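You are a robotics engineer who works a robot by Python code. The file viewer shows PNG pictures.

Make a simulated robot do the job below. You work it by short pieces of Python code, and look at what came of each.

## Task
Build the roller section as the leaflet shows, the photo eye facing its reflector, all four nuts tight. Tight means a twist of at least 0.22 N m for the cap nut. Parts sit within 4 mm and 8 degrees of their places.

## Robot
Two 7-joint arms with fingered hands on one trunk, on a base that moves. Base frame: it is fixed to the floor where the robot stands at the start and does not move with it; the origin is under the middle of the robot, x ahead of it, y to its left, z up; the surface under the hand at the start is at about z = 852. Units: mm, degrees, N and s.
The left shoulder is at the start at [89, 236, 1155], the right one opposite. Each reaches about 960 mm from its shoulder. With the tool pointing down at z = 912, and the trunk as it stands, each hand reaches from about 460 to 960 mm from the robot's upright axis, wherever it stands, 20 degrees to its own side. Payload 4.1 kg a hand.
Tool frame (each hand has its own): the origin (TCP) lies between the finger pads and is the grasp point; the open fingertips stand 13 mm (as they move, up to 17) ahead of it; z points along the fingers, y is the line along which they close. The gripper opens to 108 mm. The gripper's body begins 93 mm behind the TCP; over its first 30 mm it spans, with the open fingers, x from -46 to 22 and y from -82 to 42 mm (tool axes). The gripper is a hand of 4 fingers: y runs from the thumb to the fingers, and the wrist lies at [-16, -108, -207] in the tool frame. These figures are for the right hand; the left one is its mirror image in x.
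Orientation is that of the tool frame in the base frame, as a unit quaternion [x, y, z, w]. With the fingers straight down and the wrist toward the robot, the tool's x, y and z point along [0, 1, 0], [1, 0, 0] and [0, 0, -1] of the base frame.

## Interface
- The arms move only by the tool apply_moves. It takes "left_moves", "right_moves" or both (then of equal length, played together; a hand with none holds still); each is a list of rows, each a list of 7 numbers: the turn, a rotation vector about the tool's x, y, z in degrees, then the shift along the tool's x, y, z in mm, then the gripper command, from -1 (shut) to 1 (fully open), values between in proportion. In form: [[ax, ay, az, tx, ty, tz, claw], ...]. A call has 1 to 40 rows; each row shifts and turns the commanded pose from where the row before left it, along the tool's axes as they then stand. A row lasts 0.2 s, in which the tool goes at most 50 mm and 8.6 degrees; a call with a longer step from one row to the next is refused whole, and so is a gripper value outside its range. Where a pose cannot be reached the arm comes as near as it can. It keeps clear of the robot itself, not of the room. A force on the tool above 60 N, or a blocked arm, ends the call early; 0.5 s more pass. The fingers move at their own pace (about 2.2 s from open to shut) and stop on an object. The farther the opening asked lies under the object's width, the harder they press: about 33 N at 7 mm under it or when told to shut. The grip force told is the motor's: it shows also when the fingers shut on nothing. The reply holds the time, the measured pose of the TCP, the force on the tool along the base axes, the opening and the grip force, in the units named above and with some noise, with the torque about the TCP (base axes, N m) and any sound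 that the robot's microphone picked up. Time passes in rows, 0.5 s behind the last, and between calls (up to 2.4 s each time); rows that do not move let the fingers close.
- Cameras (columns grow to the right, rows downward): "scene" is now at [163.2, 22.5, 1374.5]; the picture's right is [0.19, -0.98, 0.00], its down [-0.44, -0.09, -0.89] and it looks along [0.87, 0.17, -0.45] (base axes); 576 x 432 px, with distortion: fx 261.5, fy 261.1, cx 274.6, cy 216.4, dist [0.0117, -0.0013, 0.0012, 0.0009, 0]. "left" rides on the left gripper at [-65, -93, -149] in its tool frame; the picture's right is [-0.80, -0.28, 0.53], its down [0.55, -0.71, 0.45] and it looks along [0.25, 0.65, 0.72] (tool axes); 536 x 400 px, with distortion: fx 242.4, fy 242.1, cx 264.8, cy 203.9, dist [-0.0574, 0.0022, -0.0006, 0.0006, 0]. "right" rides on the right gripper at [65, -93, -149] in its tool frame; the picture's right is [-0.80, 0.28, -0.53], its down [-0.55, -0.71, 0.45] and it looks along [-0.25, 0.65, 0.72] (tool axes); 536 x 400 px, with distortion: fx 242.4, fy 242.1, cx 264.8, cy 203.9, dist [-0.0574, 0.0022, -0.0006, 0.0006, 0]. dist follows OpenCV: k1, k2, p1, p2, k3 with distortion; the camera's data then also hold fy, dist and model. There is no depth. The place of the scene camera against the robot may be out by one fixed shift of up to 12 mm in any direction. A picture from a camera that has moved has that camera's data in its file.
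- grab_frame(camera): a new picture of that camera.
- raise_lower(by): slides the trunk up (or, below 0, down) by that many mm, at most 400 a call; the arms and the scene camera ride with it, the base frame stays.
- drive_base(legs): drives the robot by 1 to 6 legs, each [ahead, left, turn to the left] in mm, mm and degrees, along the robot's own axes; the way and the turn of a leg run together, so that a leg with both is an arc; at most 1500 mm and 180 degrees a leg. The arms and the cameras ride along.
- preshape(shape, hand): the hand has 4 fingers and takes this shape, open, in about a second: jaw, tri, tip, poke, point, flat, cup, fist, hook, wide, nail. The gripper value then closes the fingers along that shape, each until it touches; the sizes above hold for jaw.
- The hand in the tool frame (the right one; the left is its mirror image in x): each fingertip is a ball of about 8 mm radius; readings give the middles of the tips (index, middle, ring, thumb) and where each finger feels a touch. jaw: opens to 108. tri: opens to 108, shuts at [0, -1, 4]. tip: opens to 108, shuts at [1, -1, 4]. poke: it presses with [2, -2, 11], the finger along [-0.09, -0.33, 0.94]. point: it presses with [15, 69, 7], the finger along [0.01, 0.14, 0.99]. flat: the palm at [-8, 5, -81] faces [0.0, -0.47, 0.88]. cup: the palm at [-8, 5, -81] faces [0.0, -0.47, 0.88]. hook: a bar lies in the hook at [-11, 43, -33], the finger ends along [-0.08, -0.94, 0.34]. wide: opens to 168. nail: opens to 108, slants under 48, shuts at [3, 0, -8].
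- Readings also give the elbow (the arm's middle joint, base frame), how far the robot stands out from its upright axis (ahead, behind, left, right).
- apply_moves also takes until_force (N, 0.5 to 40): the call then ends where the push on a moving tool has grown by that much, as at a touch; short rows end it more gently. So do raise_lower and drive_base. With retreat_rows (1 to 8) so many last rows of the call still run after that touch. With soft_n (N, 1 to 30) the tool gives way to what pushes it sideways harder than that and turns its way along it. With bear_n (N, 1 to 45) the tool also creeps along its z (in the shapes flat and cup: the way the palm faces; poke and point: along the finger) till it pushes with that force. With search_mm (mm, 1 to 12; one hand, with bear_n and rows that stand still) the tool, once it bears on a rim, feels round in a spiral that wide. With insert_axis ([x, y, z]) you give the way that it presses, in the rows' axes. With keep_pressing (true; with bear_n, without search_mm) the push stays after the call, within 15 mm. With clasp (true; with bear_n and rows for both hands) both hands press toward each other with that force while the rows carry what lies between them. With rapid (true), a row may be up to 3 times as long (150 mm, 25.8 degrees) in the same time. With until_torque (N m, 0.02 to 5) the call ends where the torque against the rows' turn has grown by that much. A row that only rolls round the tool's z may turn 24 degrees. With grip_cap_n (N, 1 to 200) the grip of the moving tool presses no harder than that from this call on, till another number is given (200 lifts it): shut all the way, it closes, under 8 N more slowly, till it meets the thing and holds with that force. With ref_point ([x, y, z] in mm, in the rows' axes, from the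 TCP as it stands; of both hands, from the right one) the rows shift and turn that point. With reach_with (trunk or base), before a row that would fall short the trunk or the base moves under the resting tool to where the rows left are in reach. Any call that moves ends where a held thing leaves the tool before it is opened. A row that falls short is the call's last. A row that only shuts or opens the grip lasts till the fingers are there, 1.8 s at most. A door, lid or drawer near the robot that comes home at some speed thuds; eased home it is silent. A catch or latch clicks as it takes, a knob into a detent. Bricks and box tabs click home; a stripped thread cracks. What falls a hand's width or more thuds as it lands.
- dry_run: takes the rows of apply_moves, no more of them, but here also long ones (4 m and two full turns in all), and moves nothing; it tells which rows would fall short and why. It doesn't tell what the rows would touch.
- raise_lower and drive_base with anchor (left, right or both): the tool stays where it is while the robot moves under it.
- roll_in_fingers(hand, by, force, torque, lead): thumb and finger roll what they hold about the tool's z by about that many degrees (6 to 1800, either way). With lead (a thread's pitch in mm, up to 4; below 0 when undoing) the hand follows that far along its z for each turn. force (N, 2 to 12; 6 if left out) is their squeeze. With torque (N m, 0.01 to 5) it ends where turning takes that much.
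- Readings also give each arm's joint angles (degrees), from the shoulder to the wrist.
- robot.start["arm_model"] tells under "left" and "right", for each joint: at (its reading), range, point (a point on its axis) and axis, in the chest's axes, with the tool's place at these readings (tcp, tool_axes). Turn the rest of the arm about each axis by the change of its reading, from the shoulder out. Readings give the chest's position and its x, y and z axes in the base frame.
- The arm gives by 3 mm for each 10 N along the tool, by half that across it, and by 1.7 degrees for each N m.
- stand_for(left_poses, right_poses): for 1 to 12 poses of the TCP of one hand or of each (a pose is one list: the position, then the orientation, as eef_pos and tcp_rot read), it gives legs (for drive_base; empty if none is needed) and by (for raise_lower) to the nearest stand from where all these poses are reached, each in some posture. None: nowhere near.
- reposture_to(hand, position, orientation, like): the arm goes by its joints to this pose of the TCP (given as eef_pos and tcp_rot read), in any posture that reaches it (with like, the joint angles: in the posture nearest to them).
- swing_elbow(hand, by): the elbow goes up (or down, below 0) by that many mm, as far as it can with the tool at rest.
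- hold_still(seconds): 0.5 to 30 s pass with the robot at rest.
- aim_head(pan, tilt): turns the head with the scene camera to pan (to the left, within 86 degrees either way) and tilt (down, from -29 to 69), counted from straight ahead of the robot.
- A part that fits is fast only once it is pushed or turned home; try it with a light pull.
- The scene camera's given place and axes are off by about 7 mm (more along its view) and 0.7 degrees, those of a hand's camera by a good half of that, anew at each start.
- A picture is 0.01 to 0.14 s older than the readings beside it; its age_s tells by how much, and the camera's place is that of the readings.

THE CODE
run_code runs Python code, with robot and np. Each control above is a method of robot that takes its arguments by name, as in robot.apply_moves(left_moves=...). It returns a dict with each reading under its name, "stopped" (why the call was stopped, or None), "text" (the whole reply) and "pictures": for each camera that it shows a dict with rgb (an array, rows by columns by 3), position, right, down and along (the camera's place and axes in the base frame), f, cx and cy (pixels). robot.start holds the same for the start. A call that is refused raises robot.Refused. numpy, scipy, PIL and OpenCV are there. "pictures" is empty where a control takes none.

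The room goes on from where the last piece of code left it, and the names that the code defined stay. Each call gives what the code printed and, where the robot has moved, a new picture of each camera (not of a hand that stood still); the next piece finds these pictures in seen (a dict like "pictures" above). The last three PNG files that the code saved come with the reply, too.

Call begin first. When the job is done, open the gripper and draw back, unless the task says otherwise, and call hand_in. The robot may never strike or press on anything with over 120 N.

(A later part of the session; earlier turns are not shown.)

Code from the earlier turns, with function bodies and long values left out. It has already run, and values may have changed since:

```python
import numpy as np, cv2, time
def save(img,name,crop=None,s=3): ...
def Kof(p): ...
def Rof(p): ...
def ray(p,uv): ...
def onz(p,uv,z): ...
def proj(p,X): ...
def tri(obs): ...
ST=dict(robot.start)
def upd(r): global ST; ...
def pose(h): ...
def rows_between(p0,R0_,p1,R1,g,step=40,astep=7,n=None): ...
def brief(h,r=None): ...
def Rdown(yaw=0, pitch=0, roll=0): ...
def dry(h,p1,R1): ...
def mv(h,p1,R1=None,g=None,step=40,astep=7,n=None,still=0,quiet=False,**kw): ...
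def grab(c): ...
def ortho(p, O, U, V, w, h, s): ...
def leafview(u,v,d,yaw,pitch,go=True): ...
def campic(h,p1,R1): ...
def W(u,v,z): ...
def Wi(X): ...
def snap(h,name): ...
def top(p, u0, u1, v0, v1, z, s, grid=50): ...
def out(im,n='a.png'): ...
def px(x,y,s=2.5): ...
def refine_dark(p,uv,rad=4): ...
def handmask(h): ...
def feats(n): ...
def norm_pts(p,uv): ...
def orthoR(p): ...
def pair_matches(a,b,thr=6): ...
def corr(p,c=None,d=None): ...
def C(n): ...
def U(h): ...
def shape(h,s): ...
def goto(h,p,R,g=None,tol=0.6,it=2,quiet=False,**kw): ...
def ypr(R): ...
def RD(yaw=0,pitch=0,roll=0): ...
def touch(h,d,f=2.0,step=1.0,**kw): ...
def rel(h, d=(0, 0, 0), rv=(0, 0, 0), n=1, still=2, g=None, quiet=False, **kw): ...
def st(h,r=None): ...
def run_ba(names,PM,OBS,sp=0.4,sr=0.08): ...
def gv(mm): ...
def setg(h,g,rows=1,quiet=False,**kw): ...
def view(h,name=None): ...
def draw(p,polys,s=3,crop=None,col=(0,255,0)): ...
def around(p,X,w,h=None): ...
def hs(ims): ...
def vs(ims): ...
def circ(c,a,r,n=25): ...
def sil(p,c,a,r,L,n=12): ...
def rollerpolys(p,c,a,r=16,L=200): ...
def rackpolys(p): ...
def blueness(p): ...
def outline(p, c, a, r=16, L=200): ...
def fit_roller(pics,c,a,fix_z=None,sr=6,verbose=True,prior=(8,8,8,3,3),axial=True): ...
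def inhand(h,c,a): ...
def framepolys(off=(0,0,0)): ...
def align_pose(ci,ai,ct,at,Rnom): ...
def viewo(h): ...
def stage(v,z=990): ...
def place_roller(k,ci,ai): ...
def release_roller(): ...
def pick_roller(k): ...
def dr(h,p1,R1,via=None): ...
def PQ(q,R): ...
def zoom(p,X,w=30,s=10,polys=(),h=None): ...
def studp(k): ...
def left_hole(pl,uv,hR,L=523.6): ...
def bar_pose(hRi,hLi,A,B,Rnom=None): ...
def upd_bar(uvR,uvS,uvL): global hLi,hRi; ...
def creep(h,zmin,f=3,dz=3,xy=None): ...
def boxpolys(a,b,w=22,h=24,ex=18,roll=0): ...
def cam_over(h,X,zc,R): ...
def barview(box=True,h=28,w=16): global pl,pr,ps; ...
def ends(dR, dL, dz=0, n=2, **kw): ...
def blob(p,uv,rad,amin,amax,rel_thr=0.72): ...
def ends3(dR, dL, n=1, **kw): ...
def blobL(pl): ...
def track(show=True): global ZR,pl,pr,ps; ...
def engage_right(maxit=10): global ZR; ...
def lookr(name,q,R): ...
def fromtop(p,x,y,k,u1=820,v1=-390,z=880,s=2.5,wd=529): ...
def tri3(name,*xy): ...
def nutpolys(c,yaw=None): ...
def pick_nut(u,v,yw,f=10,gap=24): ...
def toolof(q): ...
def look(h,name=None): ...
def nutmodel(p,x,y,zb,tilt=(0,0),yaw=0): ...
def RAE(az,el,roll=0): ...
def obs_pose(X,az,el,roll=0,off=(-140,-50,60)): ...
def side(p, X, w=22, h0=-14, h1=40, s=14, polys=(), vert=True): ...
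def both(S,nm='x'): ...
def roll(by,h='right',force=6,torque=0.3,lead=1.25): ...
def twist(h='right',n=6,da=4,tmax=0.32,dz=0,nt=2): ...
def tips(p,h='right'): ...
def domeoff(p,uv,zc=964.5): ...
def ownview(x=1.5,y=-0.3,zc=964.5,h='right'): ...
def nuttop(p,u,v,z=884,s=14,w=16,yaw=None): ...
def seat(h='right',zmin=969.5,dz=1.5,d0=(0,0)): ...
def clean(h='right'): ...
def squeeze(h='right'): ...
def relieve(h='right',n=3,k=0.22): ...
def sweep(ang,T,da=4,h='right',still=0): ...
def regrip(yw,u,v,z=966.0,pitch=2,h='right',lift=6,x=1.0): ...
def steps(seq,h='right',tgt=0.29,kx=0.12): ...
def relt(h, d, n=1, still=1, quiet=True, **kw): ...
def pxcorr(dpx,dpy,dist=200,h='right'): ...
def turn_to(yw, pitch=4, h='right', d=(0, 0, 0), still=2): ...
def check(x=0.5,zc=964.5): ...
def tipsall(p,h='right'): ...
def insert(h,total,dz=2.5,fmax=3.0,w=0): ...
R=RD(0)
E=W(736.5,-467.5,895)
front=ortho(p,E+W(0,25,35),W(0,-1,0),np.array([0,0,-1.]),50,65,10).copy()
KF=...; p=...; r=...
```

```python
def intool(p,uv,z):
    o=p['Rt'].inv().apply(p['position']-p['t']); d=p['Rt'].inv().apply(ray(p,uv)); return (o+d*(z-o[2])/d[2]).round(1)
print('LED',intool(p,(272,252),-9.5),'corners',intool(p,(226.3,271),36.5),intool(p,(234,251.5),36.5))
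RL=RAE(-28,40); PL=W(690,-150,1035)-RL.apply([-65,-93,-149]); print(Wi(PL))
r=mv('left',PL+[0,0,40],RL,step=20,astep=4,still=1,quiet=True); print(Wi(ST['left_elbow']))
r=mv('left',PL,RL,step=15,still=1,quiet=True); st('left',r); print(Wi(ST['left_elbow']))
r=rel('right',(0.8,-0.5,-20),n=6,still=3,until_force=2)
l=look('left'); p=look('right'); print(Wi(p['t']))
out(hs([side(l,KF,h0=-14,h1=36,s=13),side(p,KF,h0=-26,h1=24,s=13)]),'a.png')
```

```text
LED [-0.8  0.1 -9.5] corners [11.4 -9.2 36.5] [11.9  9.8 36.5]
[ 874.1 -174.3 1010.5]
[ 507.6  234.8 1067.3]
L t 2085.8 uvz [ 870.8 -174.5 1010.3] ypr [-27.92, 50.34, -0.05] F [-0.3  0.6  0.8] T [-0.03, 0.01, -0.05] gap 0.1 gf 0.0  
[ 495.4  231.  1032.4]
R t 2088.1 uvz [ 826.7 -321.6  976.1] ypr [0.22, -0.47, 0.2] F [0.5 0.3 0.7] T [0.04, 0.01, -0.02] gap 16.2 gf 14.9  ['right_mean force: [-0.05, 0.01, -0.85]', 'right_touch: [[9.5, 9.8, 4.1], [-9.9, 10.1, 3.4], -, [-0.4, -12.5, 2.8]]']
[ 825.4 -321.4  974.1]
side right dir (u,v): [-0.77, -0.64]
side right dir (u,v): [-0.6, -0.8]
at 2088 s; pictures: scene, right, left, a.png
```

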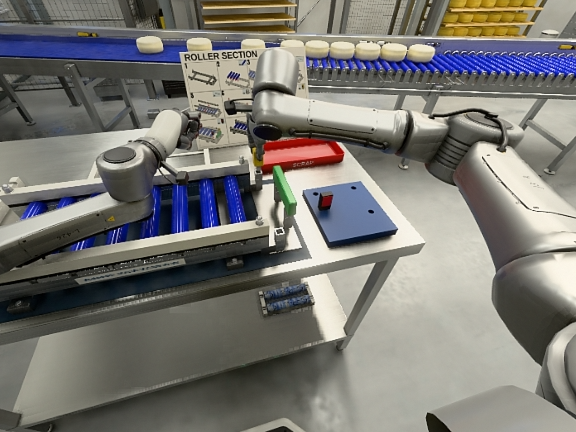

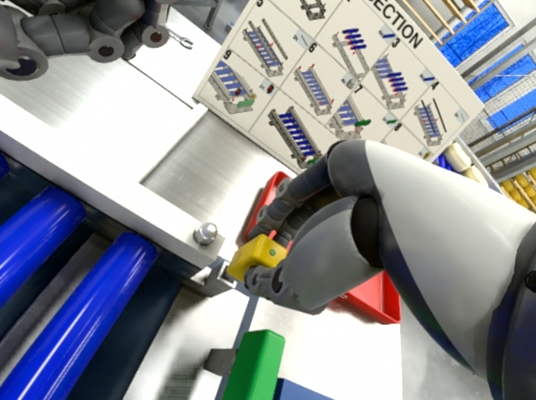

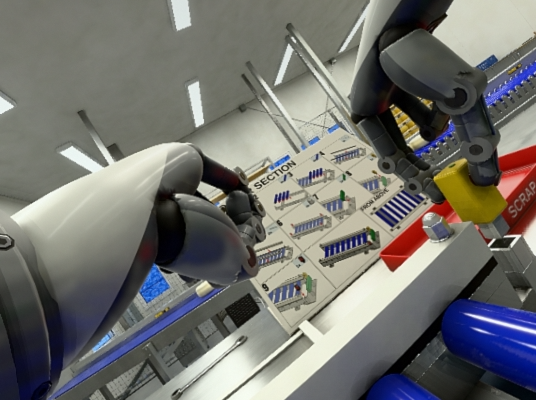

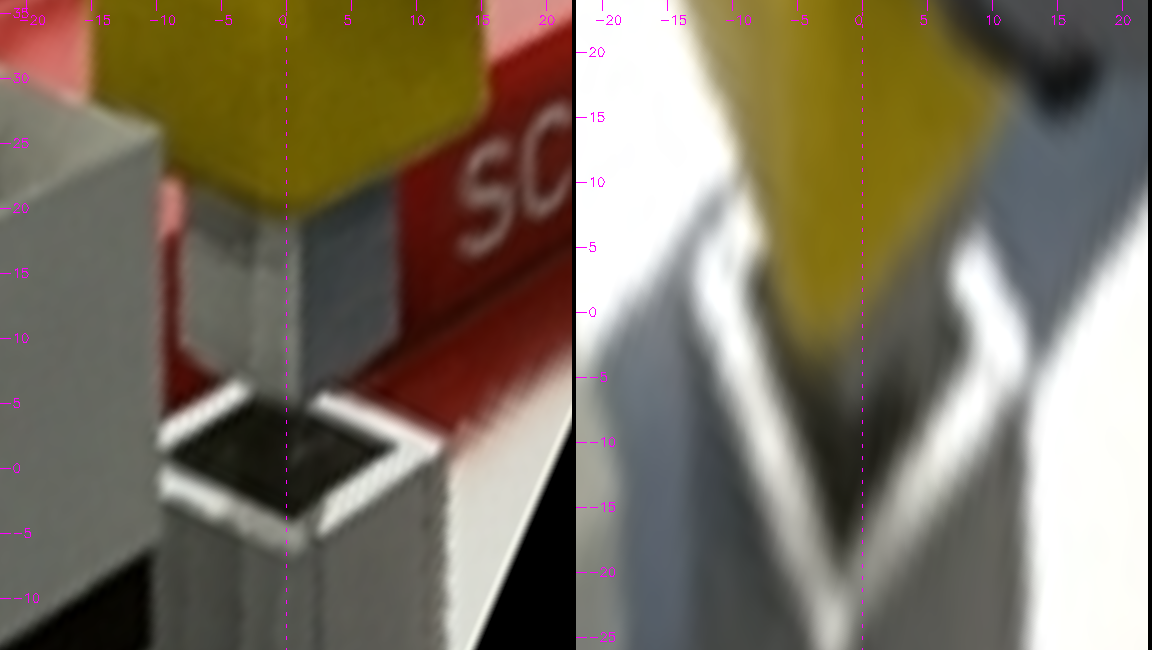

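```python
def tsq(p,x,y,z,a,b):
    return np.array([p['t']+p['Rt'].apply([x+sx*a/2,y+sy*b/2,z]) for sx,sy in((1,1),(1,-1),(-1,-1),(-1,1),(1,1))])
X=p['t']+p['Rt'].apply([0,0,48])
out(hs([zoom(p,X,24,15),zoom(p,X,24,15,[tsq(p,-0.8,0.2,62.7,19,19),tsq(p,-0.8,0.2,36.5,25,21.5),tsq(p,-0.8,0.2,-9.5,25,21.5)])]),'a.png')
```

```text
at 2088 s; pictures: a.png
```

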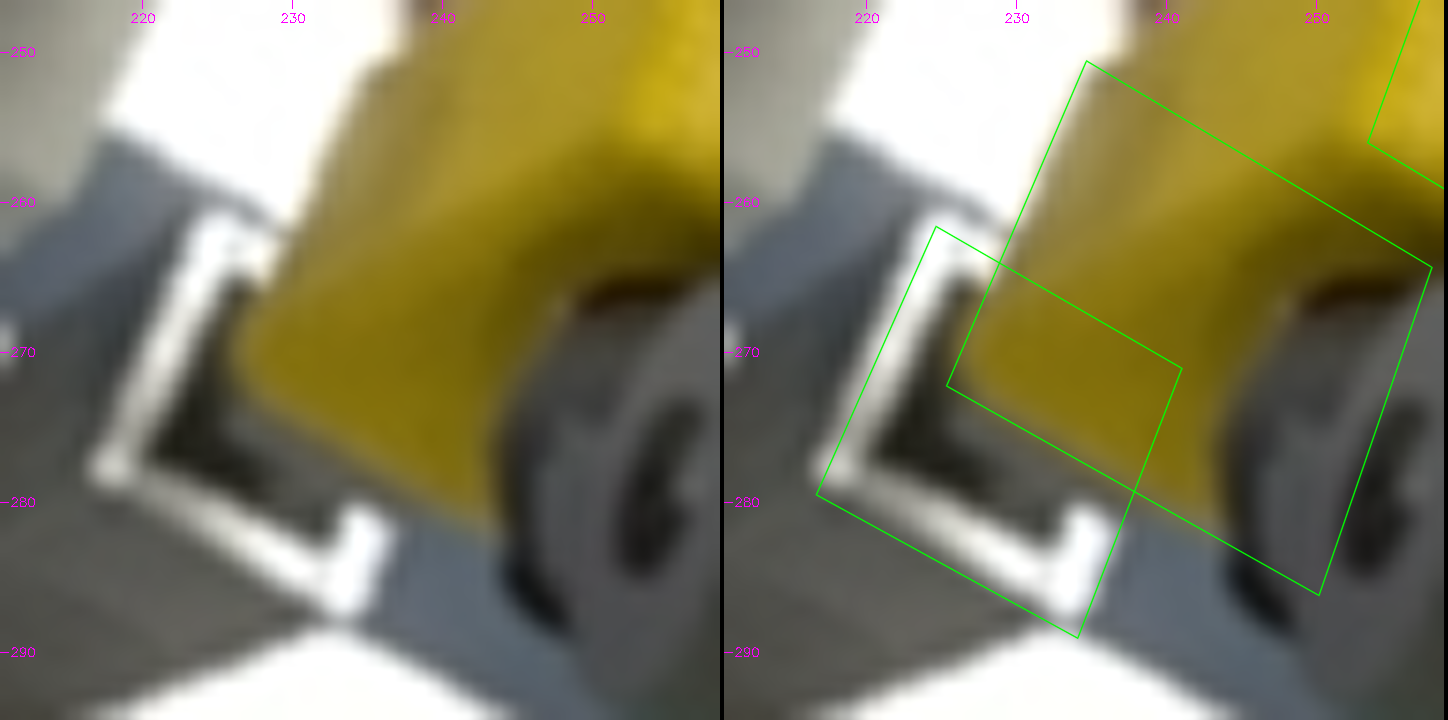

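```python
rel('right',(0.3,0.7,-5),n=3,still=2,quiet=True)
insert('right',24,dz=2.5,fmax=2.5)
l=look('left'); p=look('right'); print(Wi(p['t']))
out(hs([side(l,KF,h0=-14,h1=36,s=13),side(p,KF,h0=-26,h1=24,s=13)]),'a.png')
```

```text
2.5 [ 825.4 -320.8  967.1] [-0.2 -0.  -0.4] [-0.01, -0.02, -0.01]
5.0 [ 825.6 -321.6  965.7] [ 0.3  0.1 -0.1] [0.01, -0.06, 0.0]
7.5 [ 826.1 -320.6  962.7] [ 0.2  0.2 -0.3] [-0.06, -0.0, -0.01]
10.0 [ 827.3 -320.6  960.3] [ 0.6 -0.2 -0.1] [-0.01, -0.03, -0.01]
12.5 [ 826.6 -321.1  957.3] [ 0.5  0.3 -0.6] [0.01, -0.03, 0.0]
15.0 [ 825.7 -320.4  956. ] [ 0.7  0.  -0.4] [0.04, -0.06, 0.01]
17.5 [ 825.6 -320.   954.4] [ 1.6 -0.4 -0.1] [-0.0, -0.08, 0.0]
20.0 [ 826.4 -320.2  950.3] [0.6 0.2 0.7] [0.02, -0.02, 0.03]
22.5 [ 826.5 -319.9  950.1] [-0.5 -0.3  4.2] [-0.03, -0.02, 0.01]
[ 824.9 -321.5  949.8]
side right dir (u,v): [-0.77, -0.64]
side right dir (u,v): [-0.59, -0.81]
at 2103 s; pictures: scene, right, a.png
```

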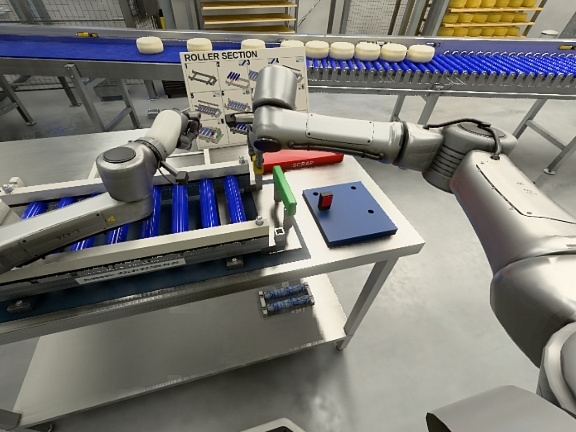

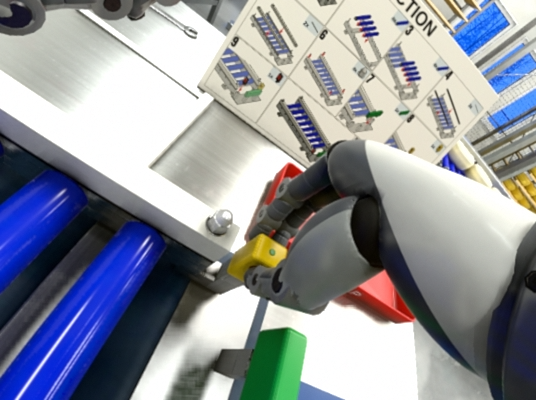

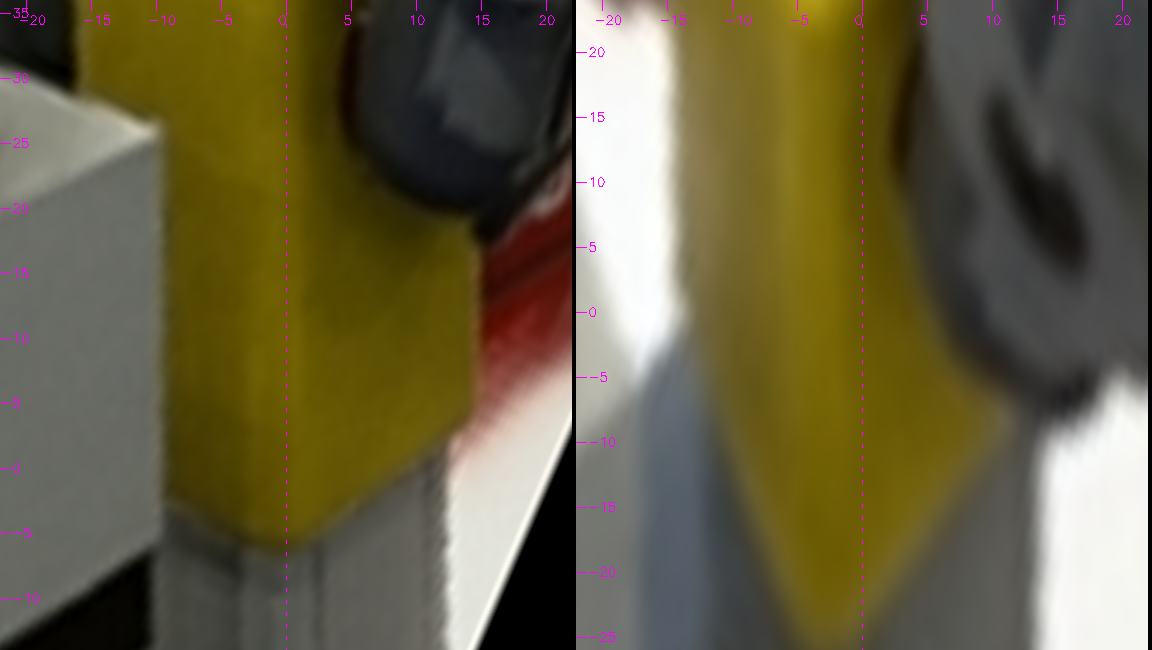

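```python
r=rel('right',(0,0,-1.5),n=2,still=2)
r=rel('right',(0,0,2.6),n=2,still=1,quiet=True)
setg('right',gv(36),rows=2)
rel('right',(0,0,35),n=7,still=0,quiet=True)
l=look('left'); im1=side(l,KF,w=25,h0=-14,h1=56,s=9)
rel('right',(0,0,45),n=3,still=0,quiet=True)
rel('left',(0,30,70),n=4,still=0,quiet=True)
r=upd(robot.drive_base(legs=[[-75,0,0]])); print(r['stopped'],Wi([*ST['robot x, y, heading'][:2],0]),U('left'),U('right'))
dr('right',W(599.5,-321,950),RD(0),via=W(599.5,-321,1030))
setg('right',gv(31),rows=1,quiet=True)
mv('right',W(689,-465.5,1010),RD(0),step=25,still=2,quiet=True)
r=mv('right',W(689,-465.5,950),RD(0),step=8,still=3,quiet=True); st('right',r)
p=look('right','f1'); print(Wi(p['t']))
out(hs([im1,top(p,660,720,-495,-435,919.5,10,grid=5)]),'a.png')
```

```text
R t 2104.4 uvz [ 826.2 -320.9  951.4] ypr [0.22, -0.24, 0.1] F [-0.4  1.1  7.4] T [0.07, -0.01, 0.01] gap 16.6 gf 14.8  ['right_mean force: [-0.6, 0.31, 7.24]', 'right_touch: [[9.6, 9.4, 4.8], [-8.3, 9.0, 3.7], -, [0.0, -12.0, 3.4]]']
R t 2107.4 uvz [ 826.4 -320.8  951.5] ypr [0.31, -0.48, 0.04] F [-0.7  0.5 -0.4] T [0.0, 0.01, 0.05] gap 36.2 gf 0.1  ['right_mean force: [0.19, 0.21, 0.67]']
[[9.6, 26.1, 3.6], [-8.4, 25.9, 4.4], [-26.8, -8.0, -60.4], [-2.3, -26.9, 3.2]]
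side right dir (u,v): [-0.77, -0.64]
None [  25.6 -190.2    0. ] [ 797.2 -143.7 1080.2] [ 751.3 -322.1 1028. ]
right [ 599.5 -321.   950. ] every row is in reach
R t 2118.8 uvz [ 688.1 -464.   948.1] ypr [-0.19, -0.1, -0.24] F [ 0.1  1.  -0.5] T [-0.04, -0.04, -0.01] gap 31.5 gf 0.1  ['right_mean force: [0.26, 0.01, 0.18]']
[ 686.9 -464.6  947.1]
at 2119 s; pictures: scene, right, left, a.png
```

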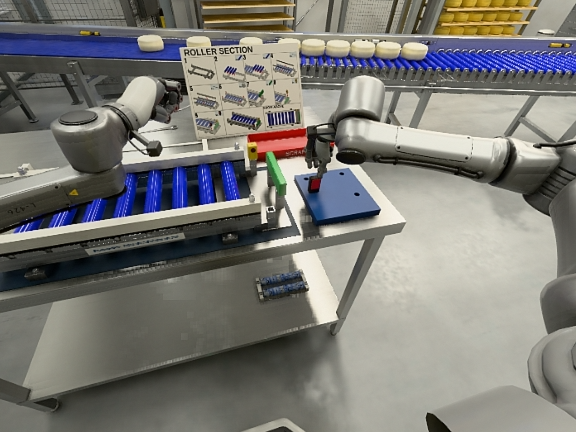

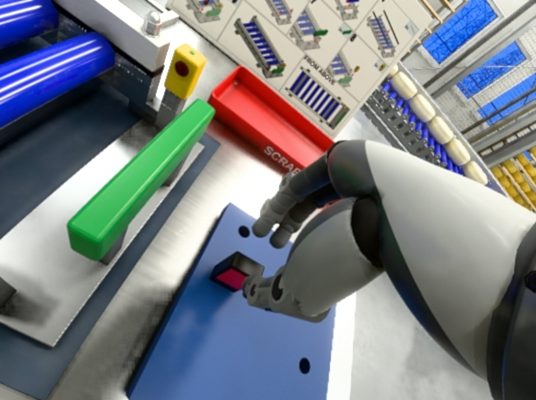

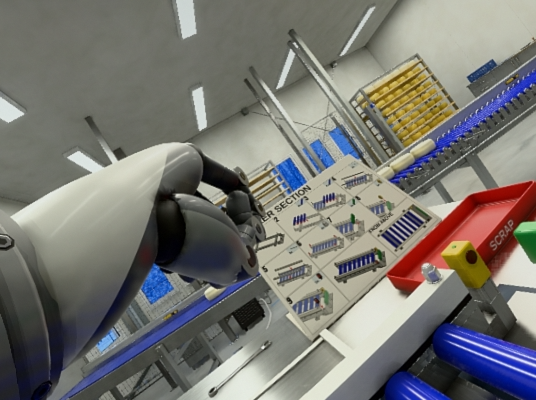

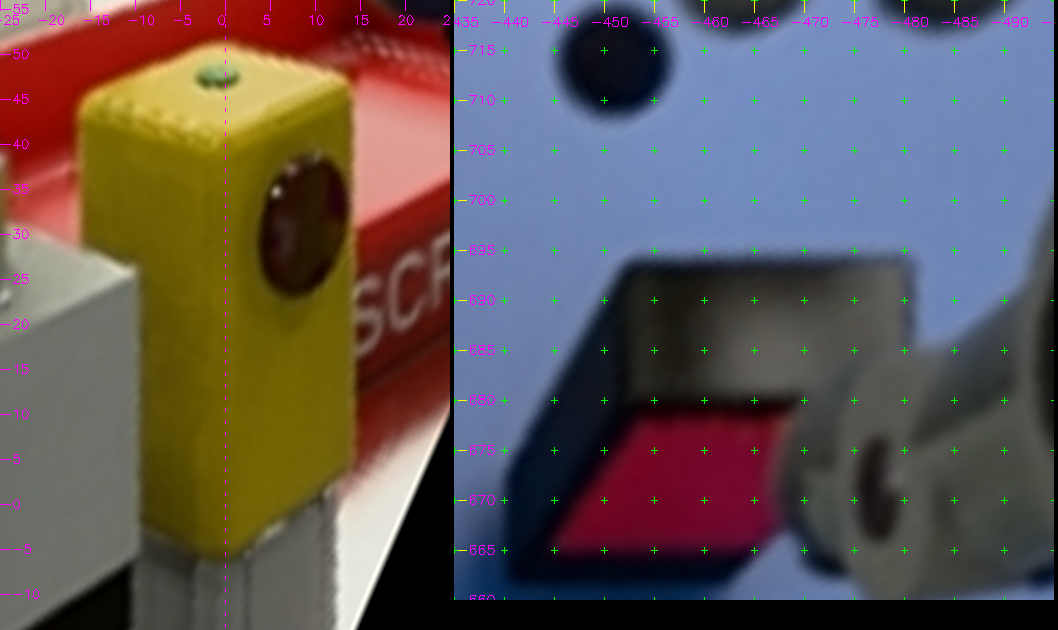

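```python
rel('right',(0.2,-1.5,-10),n=3,still=1,quiet=True)
r=rel('right',(0,0,-27),n=10,still=2,until_force=2.5)
if not r['stopped']:
    r=setg('right',-1,rows=3,grip_cap_n=7)
    tc=ST['right_touch']
    if tc[0] and tc[1] and tc[3] and np.linalg.norm(ST['right_mean force'])<2.5:
        r=setg('right',-1,rows=2,grip_cap_n=15)
        for i in range(2):
            r=rel('right',(0,0,13),n=4,still=2,until_force=6)
            if r['stopped']: break
p=look('right'); out(zoom(p,p['t']+p['Rt'].apply([0,0,12]),42,9),'a.png')
```

```text
R t 2122.4 uvz [ 688.  -466.6  910.4] ypr [-0.19, -0.1, -0.24] F [ 0.   0.3 -0.7] T [-0.02, 0.01, 0.04] gap 31.5 gf 0.0  ['right_mean force: [0.13, 0.07, 0.08]']
R t 2124.5 uvz [ 688.3 -467.   910.6] ypr [-0.19, -0.1, -0.24] F [ 0.6 -0.7 -0.4] T [0.03, -0.0, -0.01] gap 12.6 gf 7.0  ['right_mean force: [0.2, -0.05, 0.16]', 'right_touch: [[10.3, 7.2, 4.4], [-8.9, 6.0, 4.7], -, [-0.5, -8.9, 2.7]]']
[[8.9, 13.7, 4.0], [-10.6, 12.4, 4.2], [-26.6, -6.6, -68.0], [-0.1, -15.8, 3.2]]
R t 2125.4 uvz [ 688.3 -467.   910.6] ypr [-0.19, -0.1, -0.24] F [ 0.7 -0.7  0.3] T [0.0, 0.0, -0.01] gap 10.7 gf 14.5  ['right_mean force: [0.08, -0.27, -0.07]', 'right_touch: [[9.7, 7.5, 4.1], [-9.3, 6.1, 4.7], -, [0.4, -8.6, 2.7]]']
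[[8.9, 13.7, 4.0], [-8.4, 11.2, 4.1], [-26.2, -4.8, -71.1], [0.4, -14.9, 2.6]]
R t 2127.1 uvz [ 689.8 -465.9  922.5] ypr [-0.19, -0.1, -0.24] F [ 0.1  0.1 -0.1] T [0.02, 0.01, 0.02] gap 10.4 gf 15.1  ['right_mean force: [-0.19, -0.05, 0.03]', 'right_touch: [[10.1, 6.6, 3.4], [-9.0, 5.8, 4.5], -, [0.2, -8.9, 2.8]]']
R t 2128.8 uvz [ 690.1 -465.5  936.3] ypr [-0.19, -0.1, -0.24] F [-0.5 -0.2  0.2] T [0.02, 0.03, -0.01] gap 10.2 gf 15.1  ['right_mean force: [0.02, 0.01, -0.13]', 'right_touch: [[10.1, 6.2, 4.0], [-9.3, 5.9, 4.2], -, [0.4, -9.0, 3.1]]']
at 2129 s; pictures: scene, right, a.png
```

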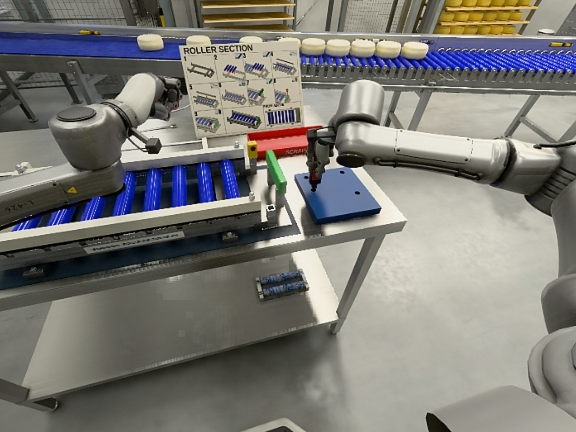

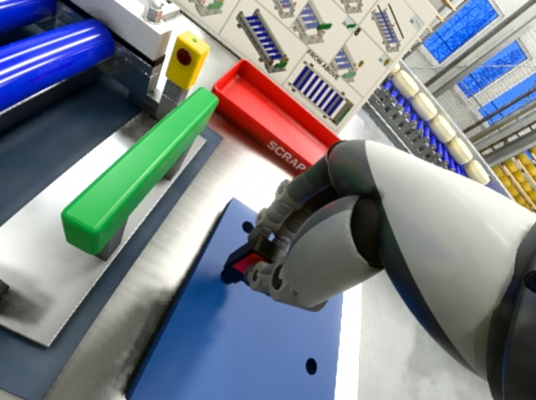

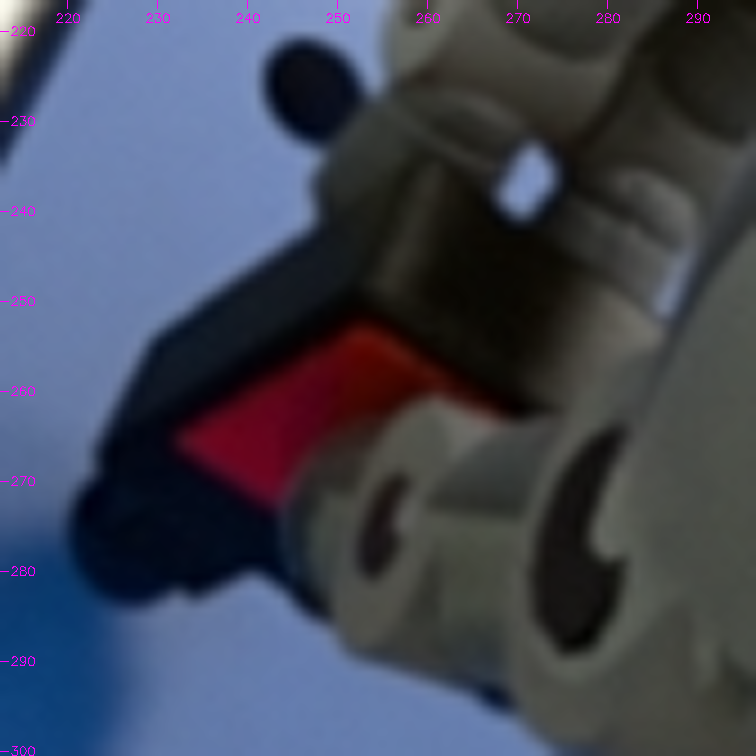

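```python
mv('right',W(689,-466,1035),None,step=15,quiet=True)
KN=W(599.5,-321,915)
RL=RAE(-28,40); PL=W(465,-150,1035)-RL.apply([-65,-93,-149]); print(Wi(PL))
dr('left',PL,RL,via=PL+[0,0,60])
r=mv('left',PL+[0,0,60],RL,step=20,astep=4,still=1,quiet=True); print(Wi(ST['left_elbow']))
r=mv('left',PL,RL,step=15,still=1,quiet=True); st('left',r); print(Wi(ST['left_elbow']))
r=mv('right',W(601,-321,1035),RD(0),step=18,still=1,quiet=True)
r=mv('right',W(601,-321,998),RD(0),step=8,still=3,quiet=True); st('right',r)
p0=look('right','f2')
r=rel('right',(0,0,-20),n=6,still=3,until_force=2)
l=look('left'); p=look('right'); print(Wi(p['t']))
X=p['t']+p['Rt'].apply([0,0,30])
out(hs([side(l,KN,h0=-14,h1=36,s=13),zoom(p,X,36,9)]),'a.png')
```

```text
[ 649.1 -174.3 1010.5]
left [ 649.1 -174.3 1010.5] every row is in reach
[ 404.6  276.3 1076.9]
L t 2135.2 uvz [ 651.2 -173.5 1011.9] ypr [-28.18, 49.84, -0.2] F [-0.4  0.4  0. ] T [0.02, 0.02, 0.02] gap 0.1 gf 0.0  
[ 391.6  276.5 1036.3]
R t 2140.0 uvz [ 599.1 -319.3  997.7] ypr [-0.26, 0.1, 0.24] F [ 0.4 -0.4  0.1] T [0.04, 0.0, 0.0] gap 10.6 gf 15.1  ['right_mean force: [0.34, 0.08, -0.23]', 'right_touch: [[9.2, 7.4, 3.9], [-9.5, 5.6, 4.3], -, [-0.6, -8.8, 3.1]]']
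R t 2142.3 uvz [ 597.9 -320.2  977.8] ypr [-0.26, 0.1, 0.24] F [-0.2  0.6  0.8] T [0.03, 0.04, 0.02] gap 10.6 gf 14.7  ['right_mean force: [-0.07, -0.12, -0.14]', 'right_touch: [[8.9, 6.6, 3.8], [-8.0, 5.6, 3.6], -, [0.4, -9.8, 3.1]]']
[ 598.1 -319.4  976.3]
side right dir (u,v): [-0.78, -0.62]
at 2142 s; pictures: scene, right, left, a.png
```

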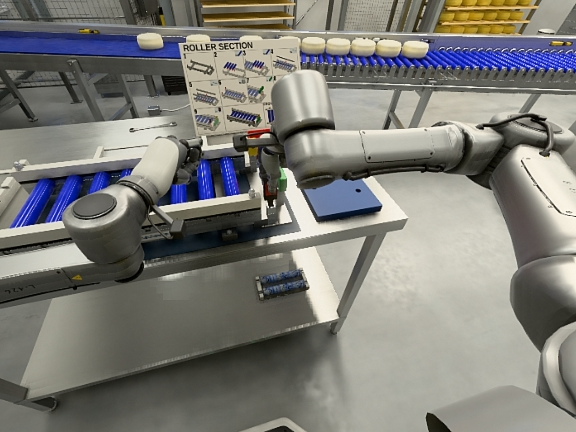

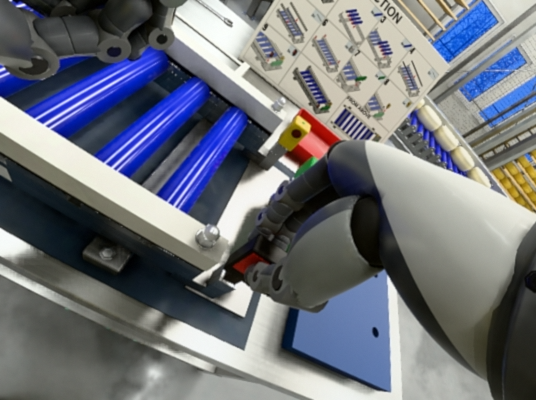

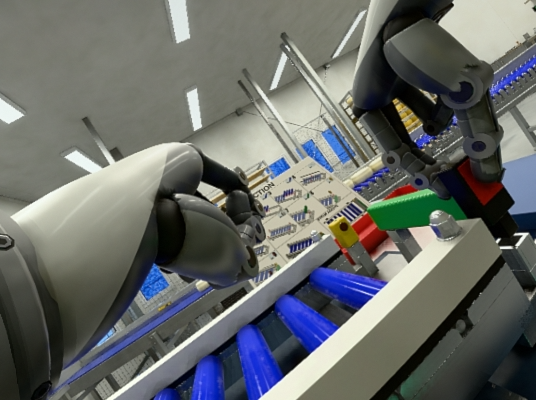

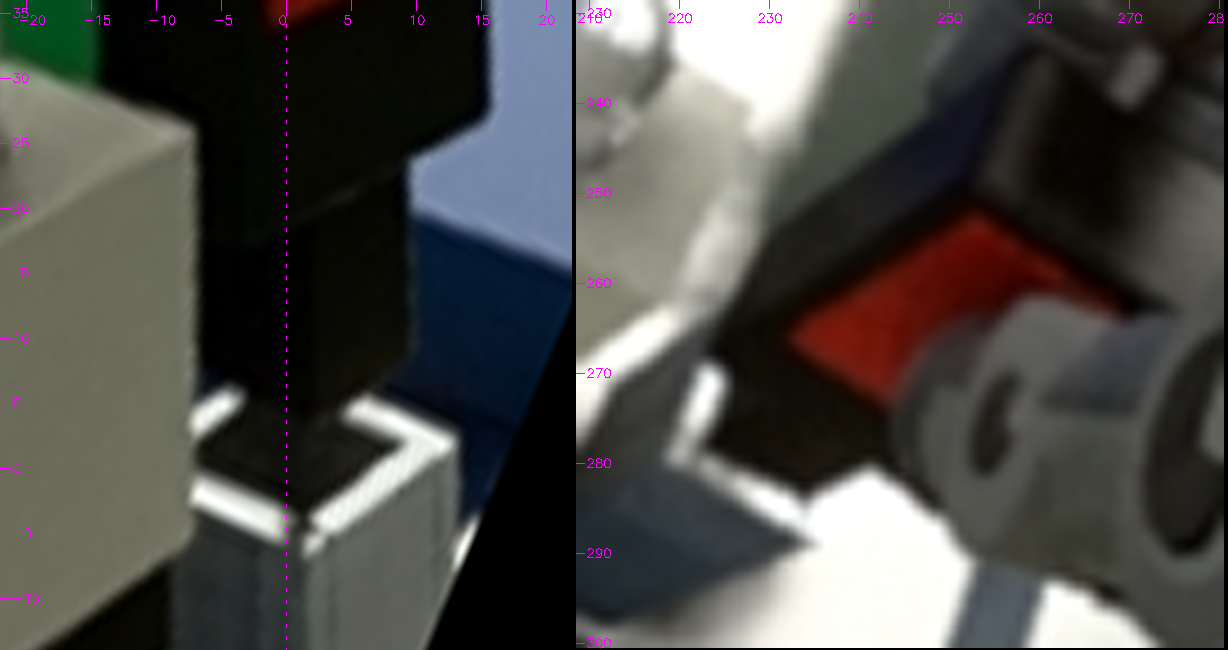

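```python
print('top',intool(p,(252,250.8),-9.3),intool(p,(260,233.5),-9.3),'bottom',intool(p,(229.5,255),38.3))
print('socket',intool(p,(218.2,280),63.1),intool(p,(235,289.2),63.1))
X=p['t']+p['Rt'].apply([0,0,35])
g=dict(p); g['rgb']=np.clip(255*(p['rgb']/255.)**0.55,0,255).astype(np.uint8)
out(hs([zoom(g,X,34,11),zoom(g,X,34,11,[tsq(p,-0.3,-1.3,63.1,19,19),tsq(p,-0.3,-1.3,38.3,30,15),tsq(p,-0.3,-1.3,-9.3,30,15)])]),'a.png')
```

```text
top [13.9 -7.5 -9.3] [12.8  8.3 -9.3] bottom [13.9  5.7 38.3]
socket [ 7.1 -8.9 63.1] [-11.3  -8.9  63.1]
at 2142 s; pictures: a.png
```

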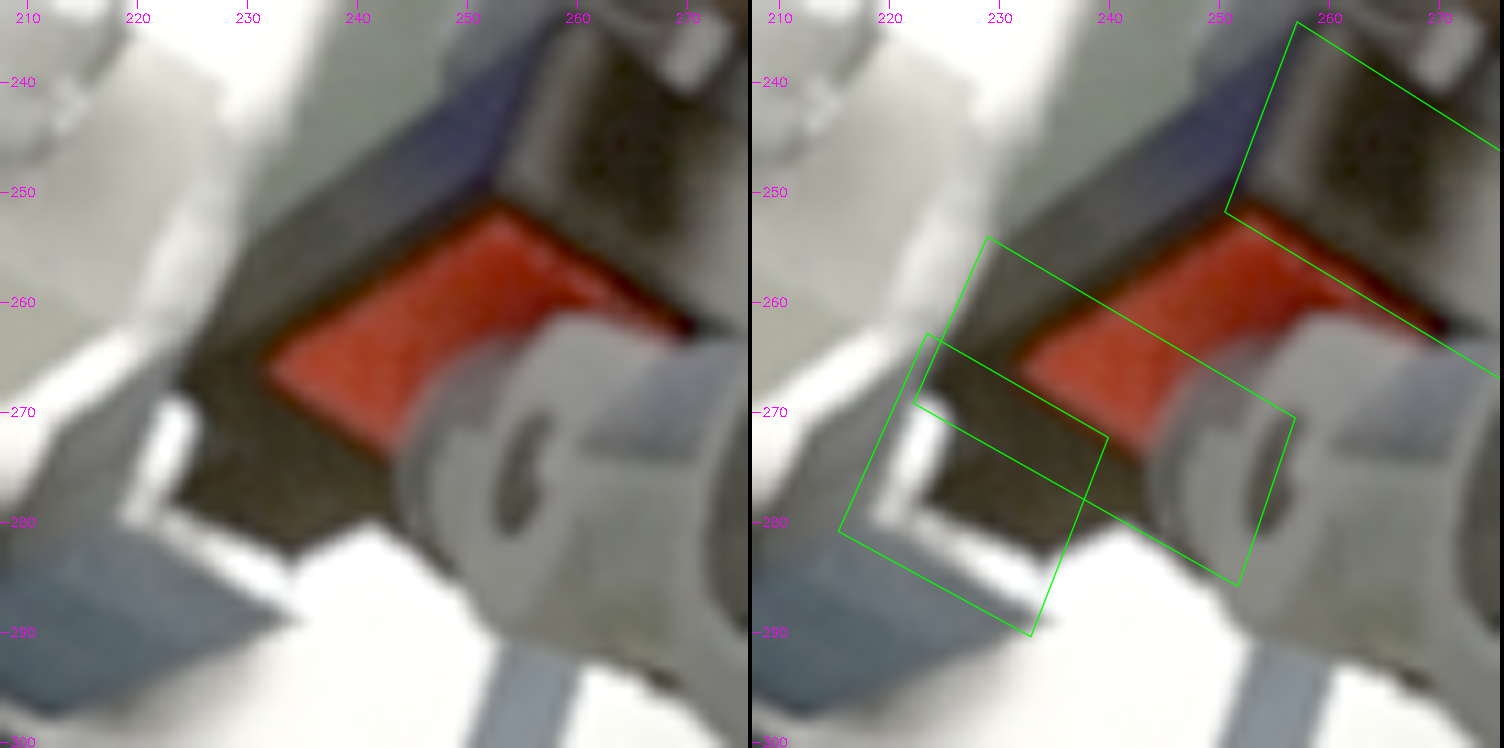

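```python
rel('right',(1.6,-0.9,-4),(0,0,3),n=3,still=3,quiet=True)
l=look('left'); p=look('right')
def gam(p,e=0.55):
    g=dict(p); g['rgb']=np.clip(255*(p['rgb']/255.)**e,0,255).astype(np.uint8); return g
X=p['t']+p['Rt'].apply([0,0,35])
out(hs([side(gam(l),KN,h0=-14,h1=36,s=13),zoom(gam(p),X,30,11,[tsq(p,-1,-1.2,59.1,19,19)])]),'a.png')
```

```text
side right dir (u,v): [-0.78, -0.62]
at 2144 s; pictures: scene, right, a.png
```

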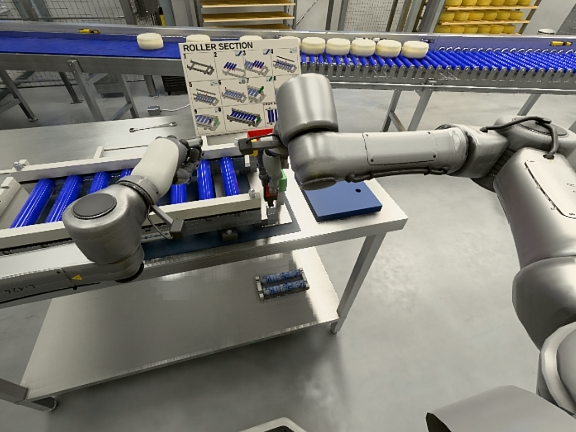

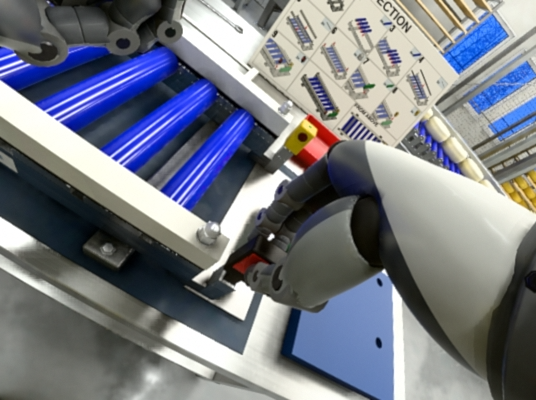

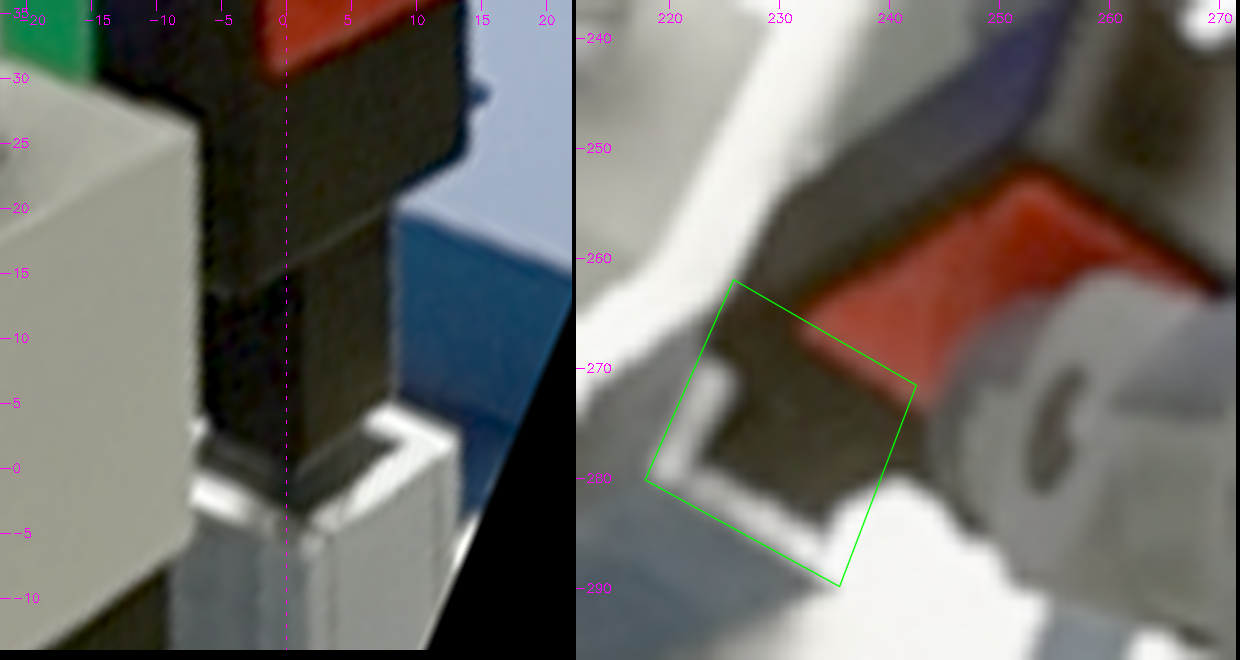

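```python
rel('right',(-0.45,-0.35,0),n=1,still=2,quiet=True)
insert('right',24,dz=2.3,fmax=2.5)
l=look('left'); p=look('right')
out(hs([side(gam(l),KN,h0=-14,h1=36,s=13)]),'a.png')
```

```text
2.3 [ 599.6 -320.8  970.4] [-0.  -0.2 -0.3] [0.01, -0.01, 0.02]
4.6 [ 599.9 -320.2  970.2] [0.4 0.1 0.2] [-0.03, -0.05, -0.01]
6.9 [ 600.7 -322.   966.2] [ 0.6 -0.  -0.2] [-0.03, -0.04, 0.01]
9.2 [ 601.3 -322.   965.5] [ 0.1  0.2 -0.3] [0.01, 0.01, 0.04]
11.5 [ 601.  -322.   962.8] [-0.2 -0.1 -0.3] [-0.01, -0.01, 0.01]
13.8 [ 600.  -321.6  960.6] [-0.1  0.1 -0. ] [-0.05, -0.0, 0.0]
16.1 [ 600.9 -320.2  957.8] [ 0.1 -0.3 -0.2] [-0.0, -0.02, 0.0]
18.4 [ 600.6 -319.9  955.4] [ 0.  -0.2 -0.2] [-0.03, -0.02, -0.01]
20.7 [ 599.5 -320.6  953.9] [ 0.3 -0.2  1. ] [-0.04, -0.02, -0.01]
23.0 [ 599.2 -320.8  953.6] [-0.8 -0.9  5.5] [0.01, 0.02, -0.03]
side right dir (u,v): [-0.78, -0.62]
at 2160 s; pictures: scene, right, a.png
```

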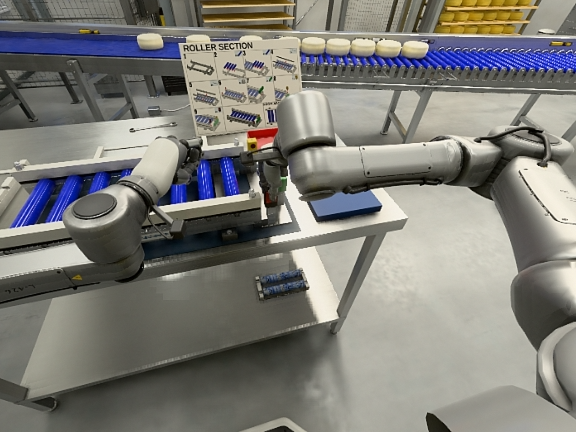

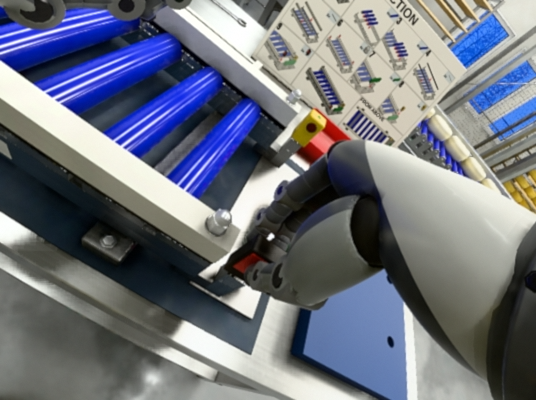

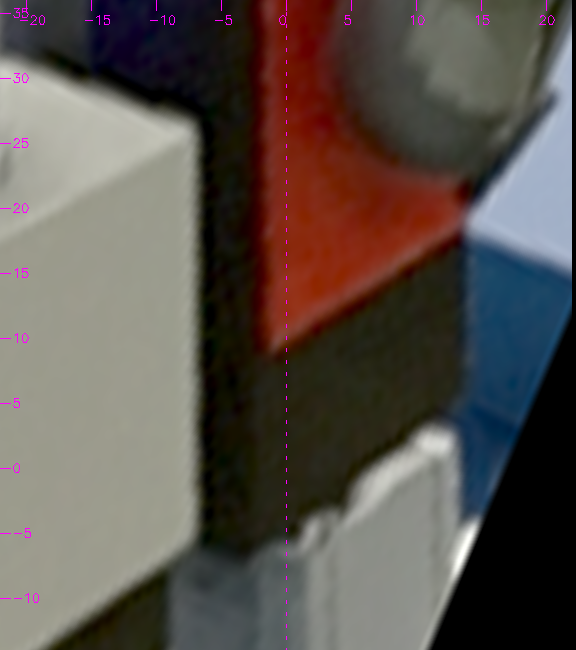

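```python
r=rel('right',(0,0,-0.8),n=1,still=2)
r=rel('right',(0,0,2.6),n=2,still=1,quiet=True)
setg('right',gv(31),rows=2)
rel('right',(0,0,38),n=8,still=0,quiet=True)
rel('right',(0,0,50),n=3,still=1,quiet=True)
l=look('left'); im1=side(gam(l,0.7),KN,w=25,h0=-14,h1=56,s=9)
rel('left',(0,60,80),n=4,still=0,quiet=True)
mv('right',W(700,-400,1060),RD(0),step=25,quiet=True)
r=upd(robot.drive_base(legs=[[110,0,0]])); print(r['stopped'],Wi([*ST['robot x, y, heading'][:2],0]),U('left'),U('right'))
r=mv('right',W(930,-400,1010),RD(-5,25),step=25,astep=5,still=2,quiet=True); st('right',r)
p=look('right','lf')
out(im1,'b.png'); out(cv2.resize(p['rgb'],None,fx=2.5,fy=2.5,interpolation=cv2.INTER_CUBIC),'a.png')
```

```text
R t 2161.2 uvz [ 599.2 -320.7  953.5] ypr [2.58, 0.53, 0.44] F [-0.9 -1.1  6. ] T [-0.0, -0.01, -0.01] gap 9.1 gf 15.2  ['right_mean force: [-0.49, -0.71, 5.62]', 'right_touch: [[9.4, 7.1, 4.4], [-8.9, 5.7, 4.4], -, [0.2, -9.7, 4.0]]']
R t 2163.9 uvz [ 601.1 -321.7  951.7] ypr [2.58, 0.35, 0.29] F [-0.1 -0.3 -0.2] T [-0.02, -0.04, 0.01] gap 28.5 gf 0.1  ['right_mean force: [-0.1, 0.17, 0.85]']
[[8.8, 23.1, 3.2], [-9.7, 22.7, 5.0], [-27.5, -8.1, -59.8], [-1.6, -24.0, 4.0]]
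side right dir (u,v): [-0.78, -0.62]
None [ 133.6 -193.5    0. ] [ 756.7 -112.9 1092.9] [ 806.7 -400.3 1063.7]
R t 2174.1 uvz [ 931.2 -398.8 1007.6] ypr [-4.78, 24.75, -0.11] F [-0.3 -0.3 -0.5] T [0.01, -0.0, 0.0] gap 28.4 gf 0.1  ['right_mean force: [0.46, 0.09, -0.1]']
at 2174 s; pictures: scene, right, left, b.png, a.png
```

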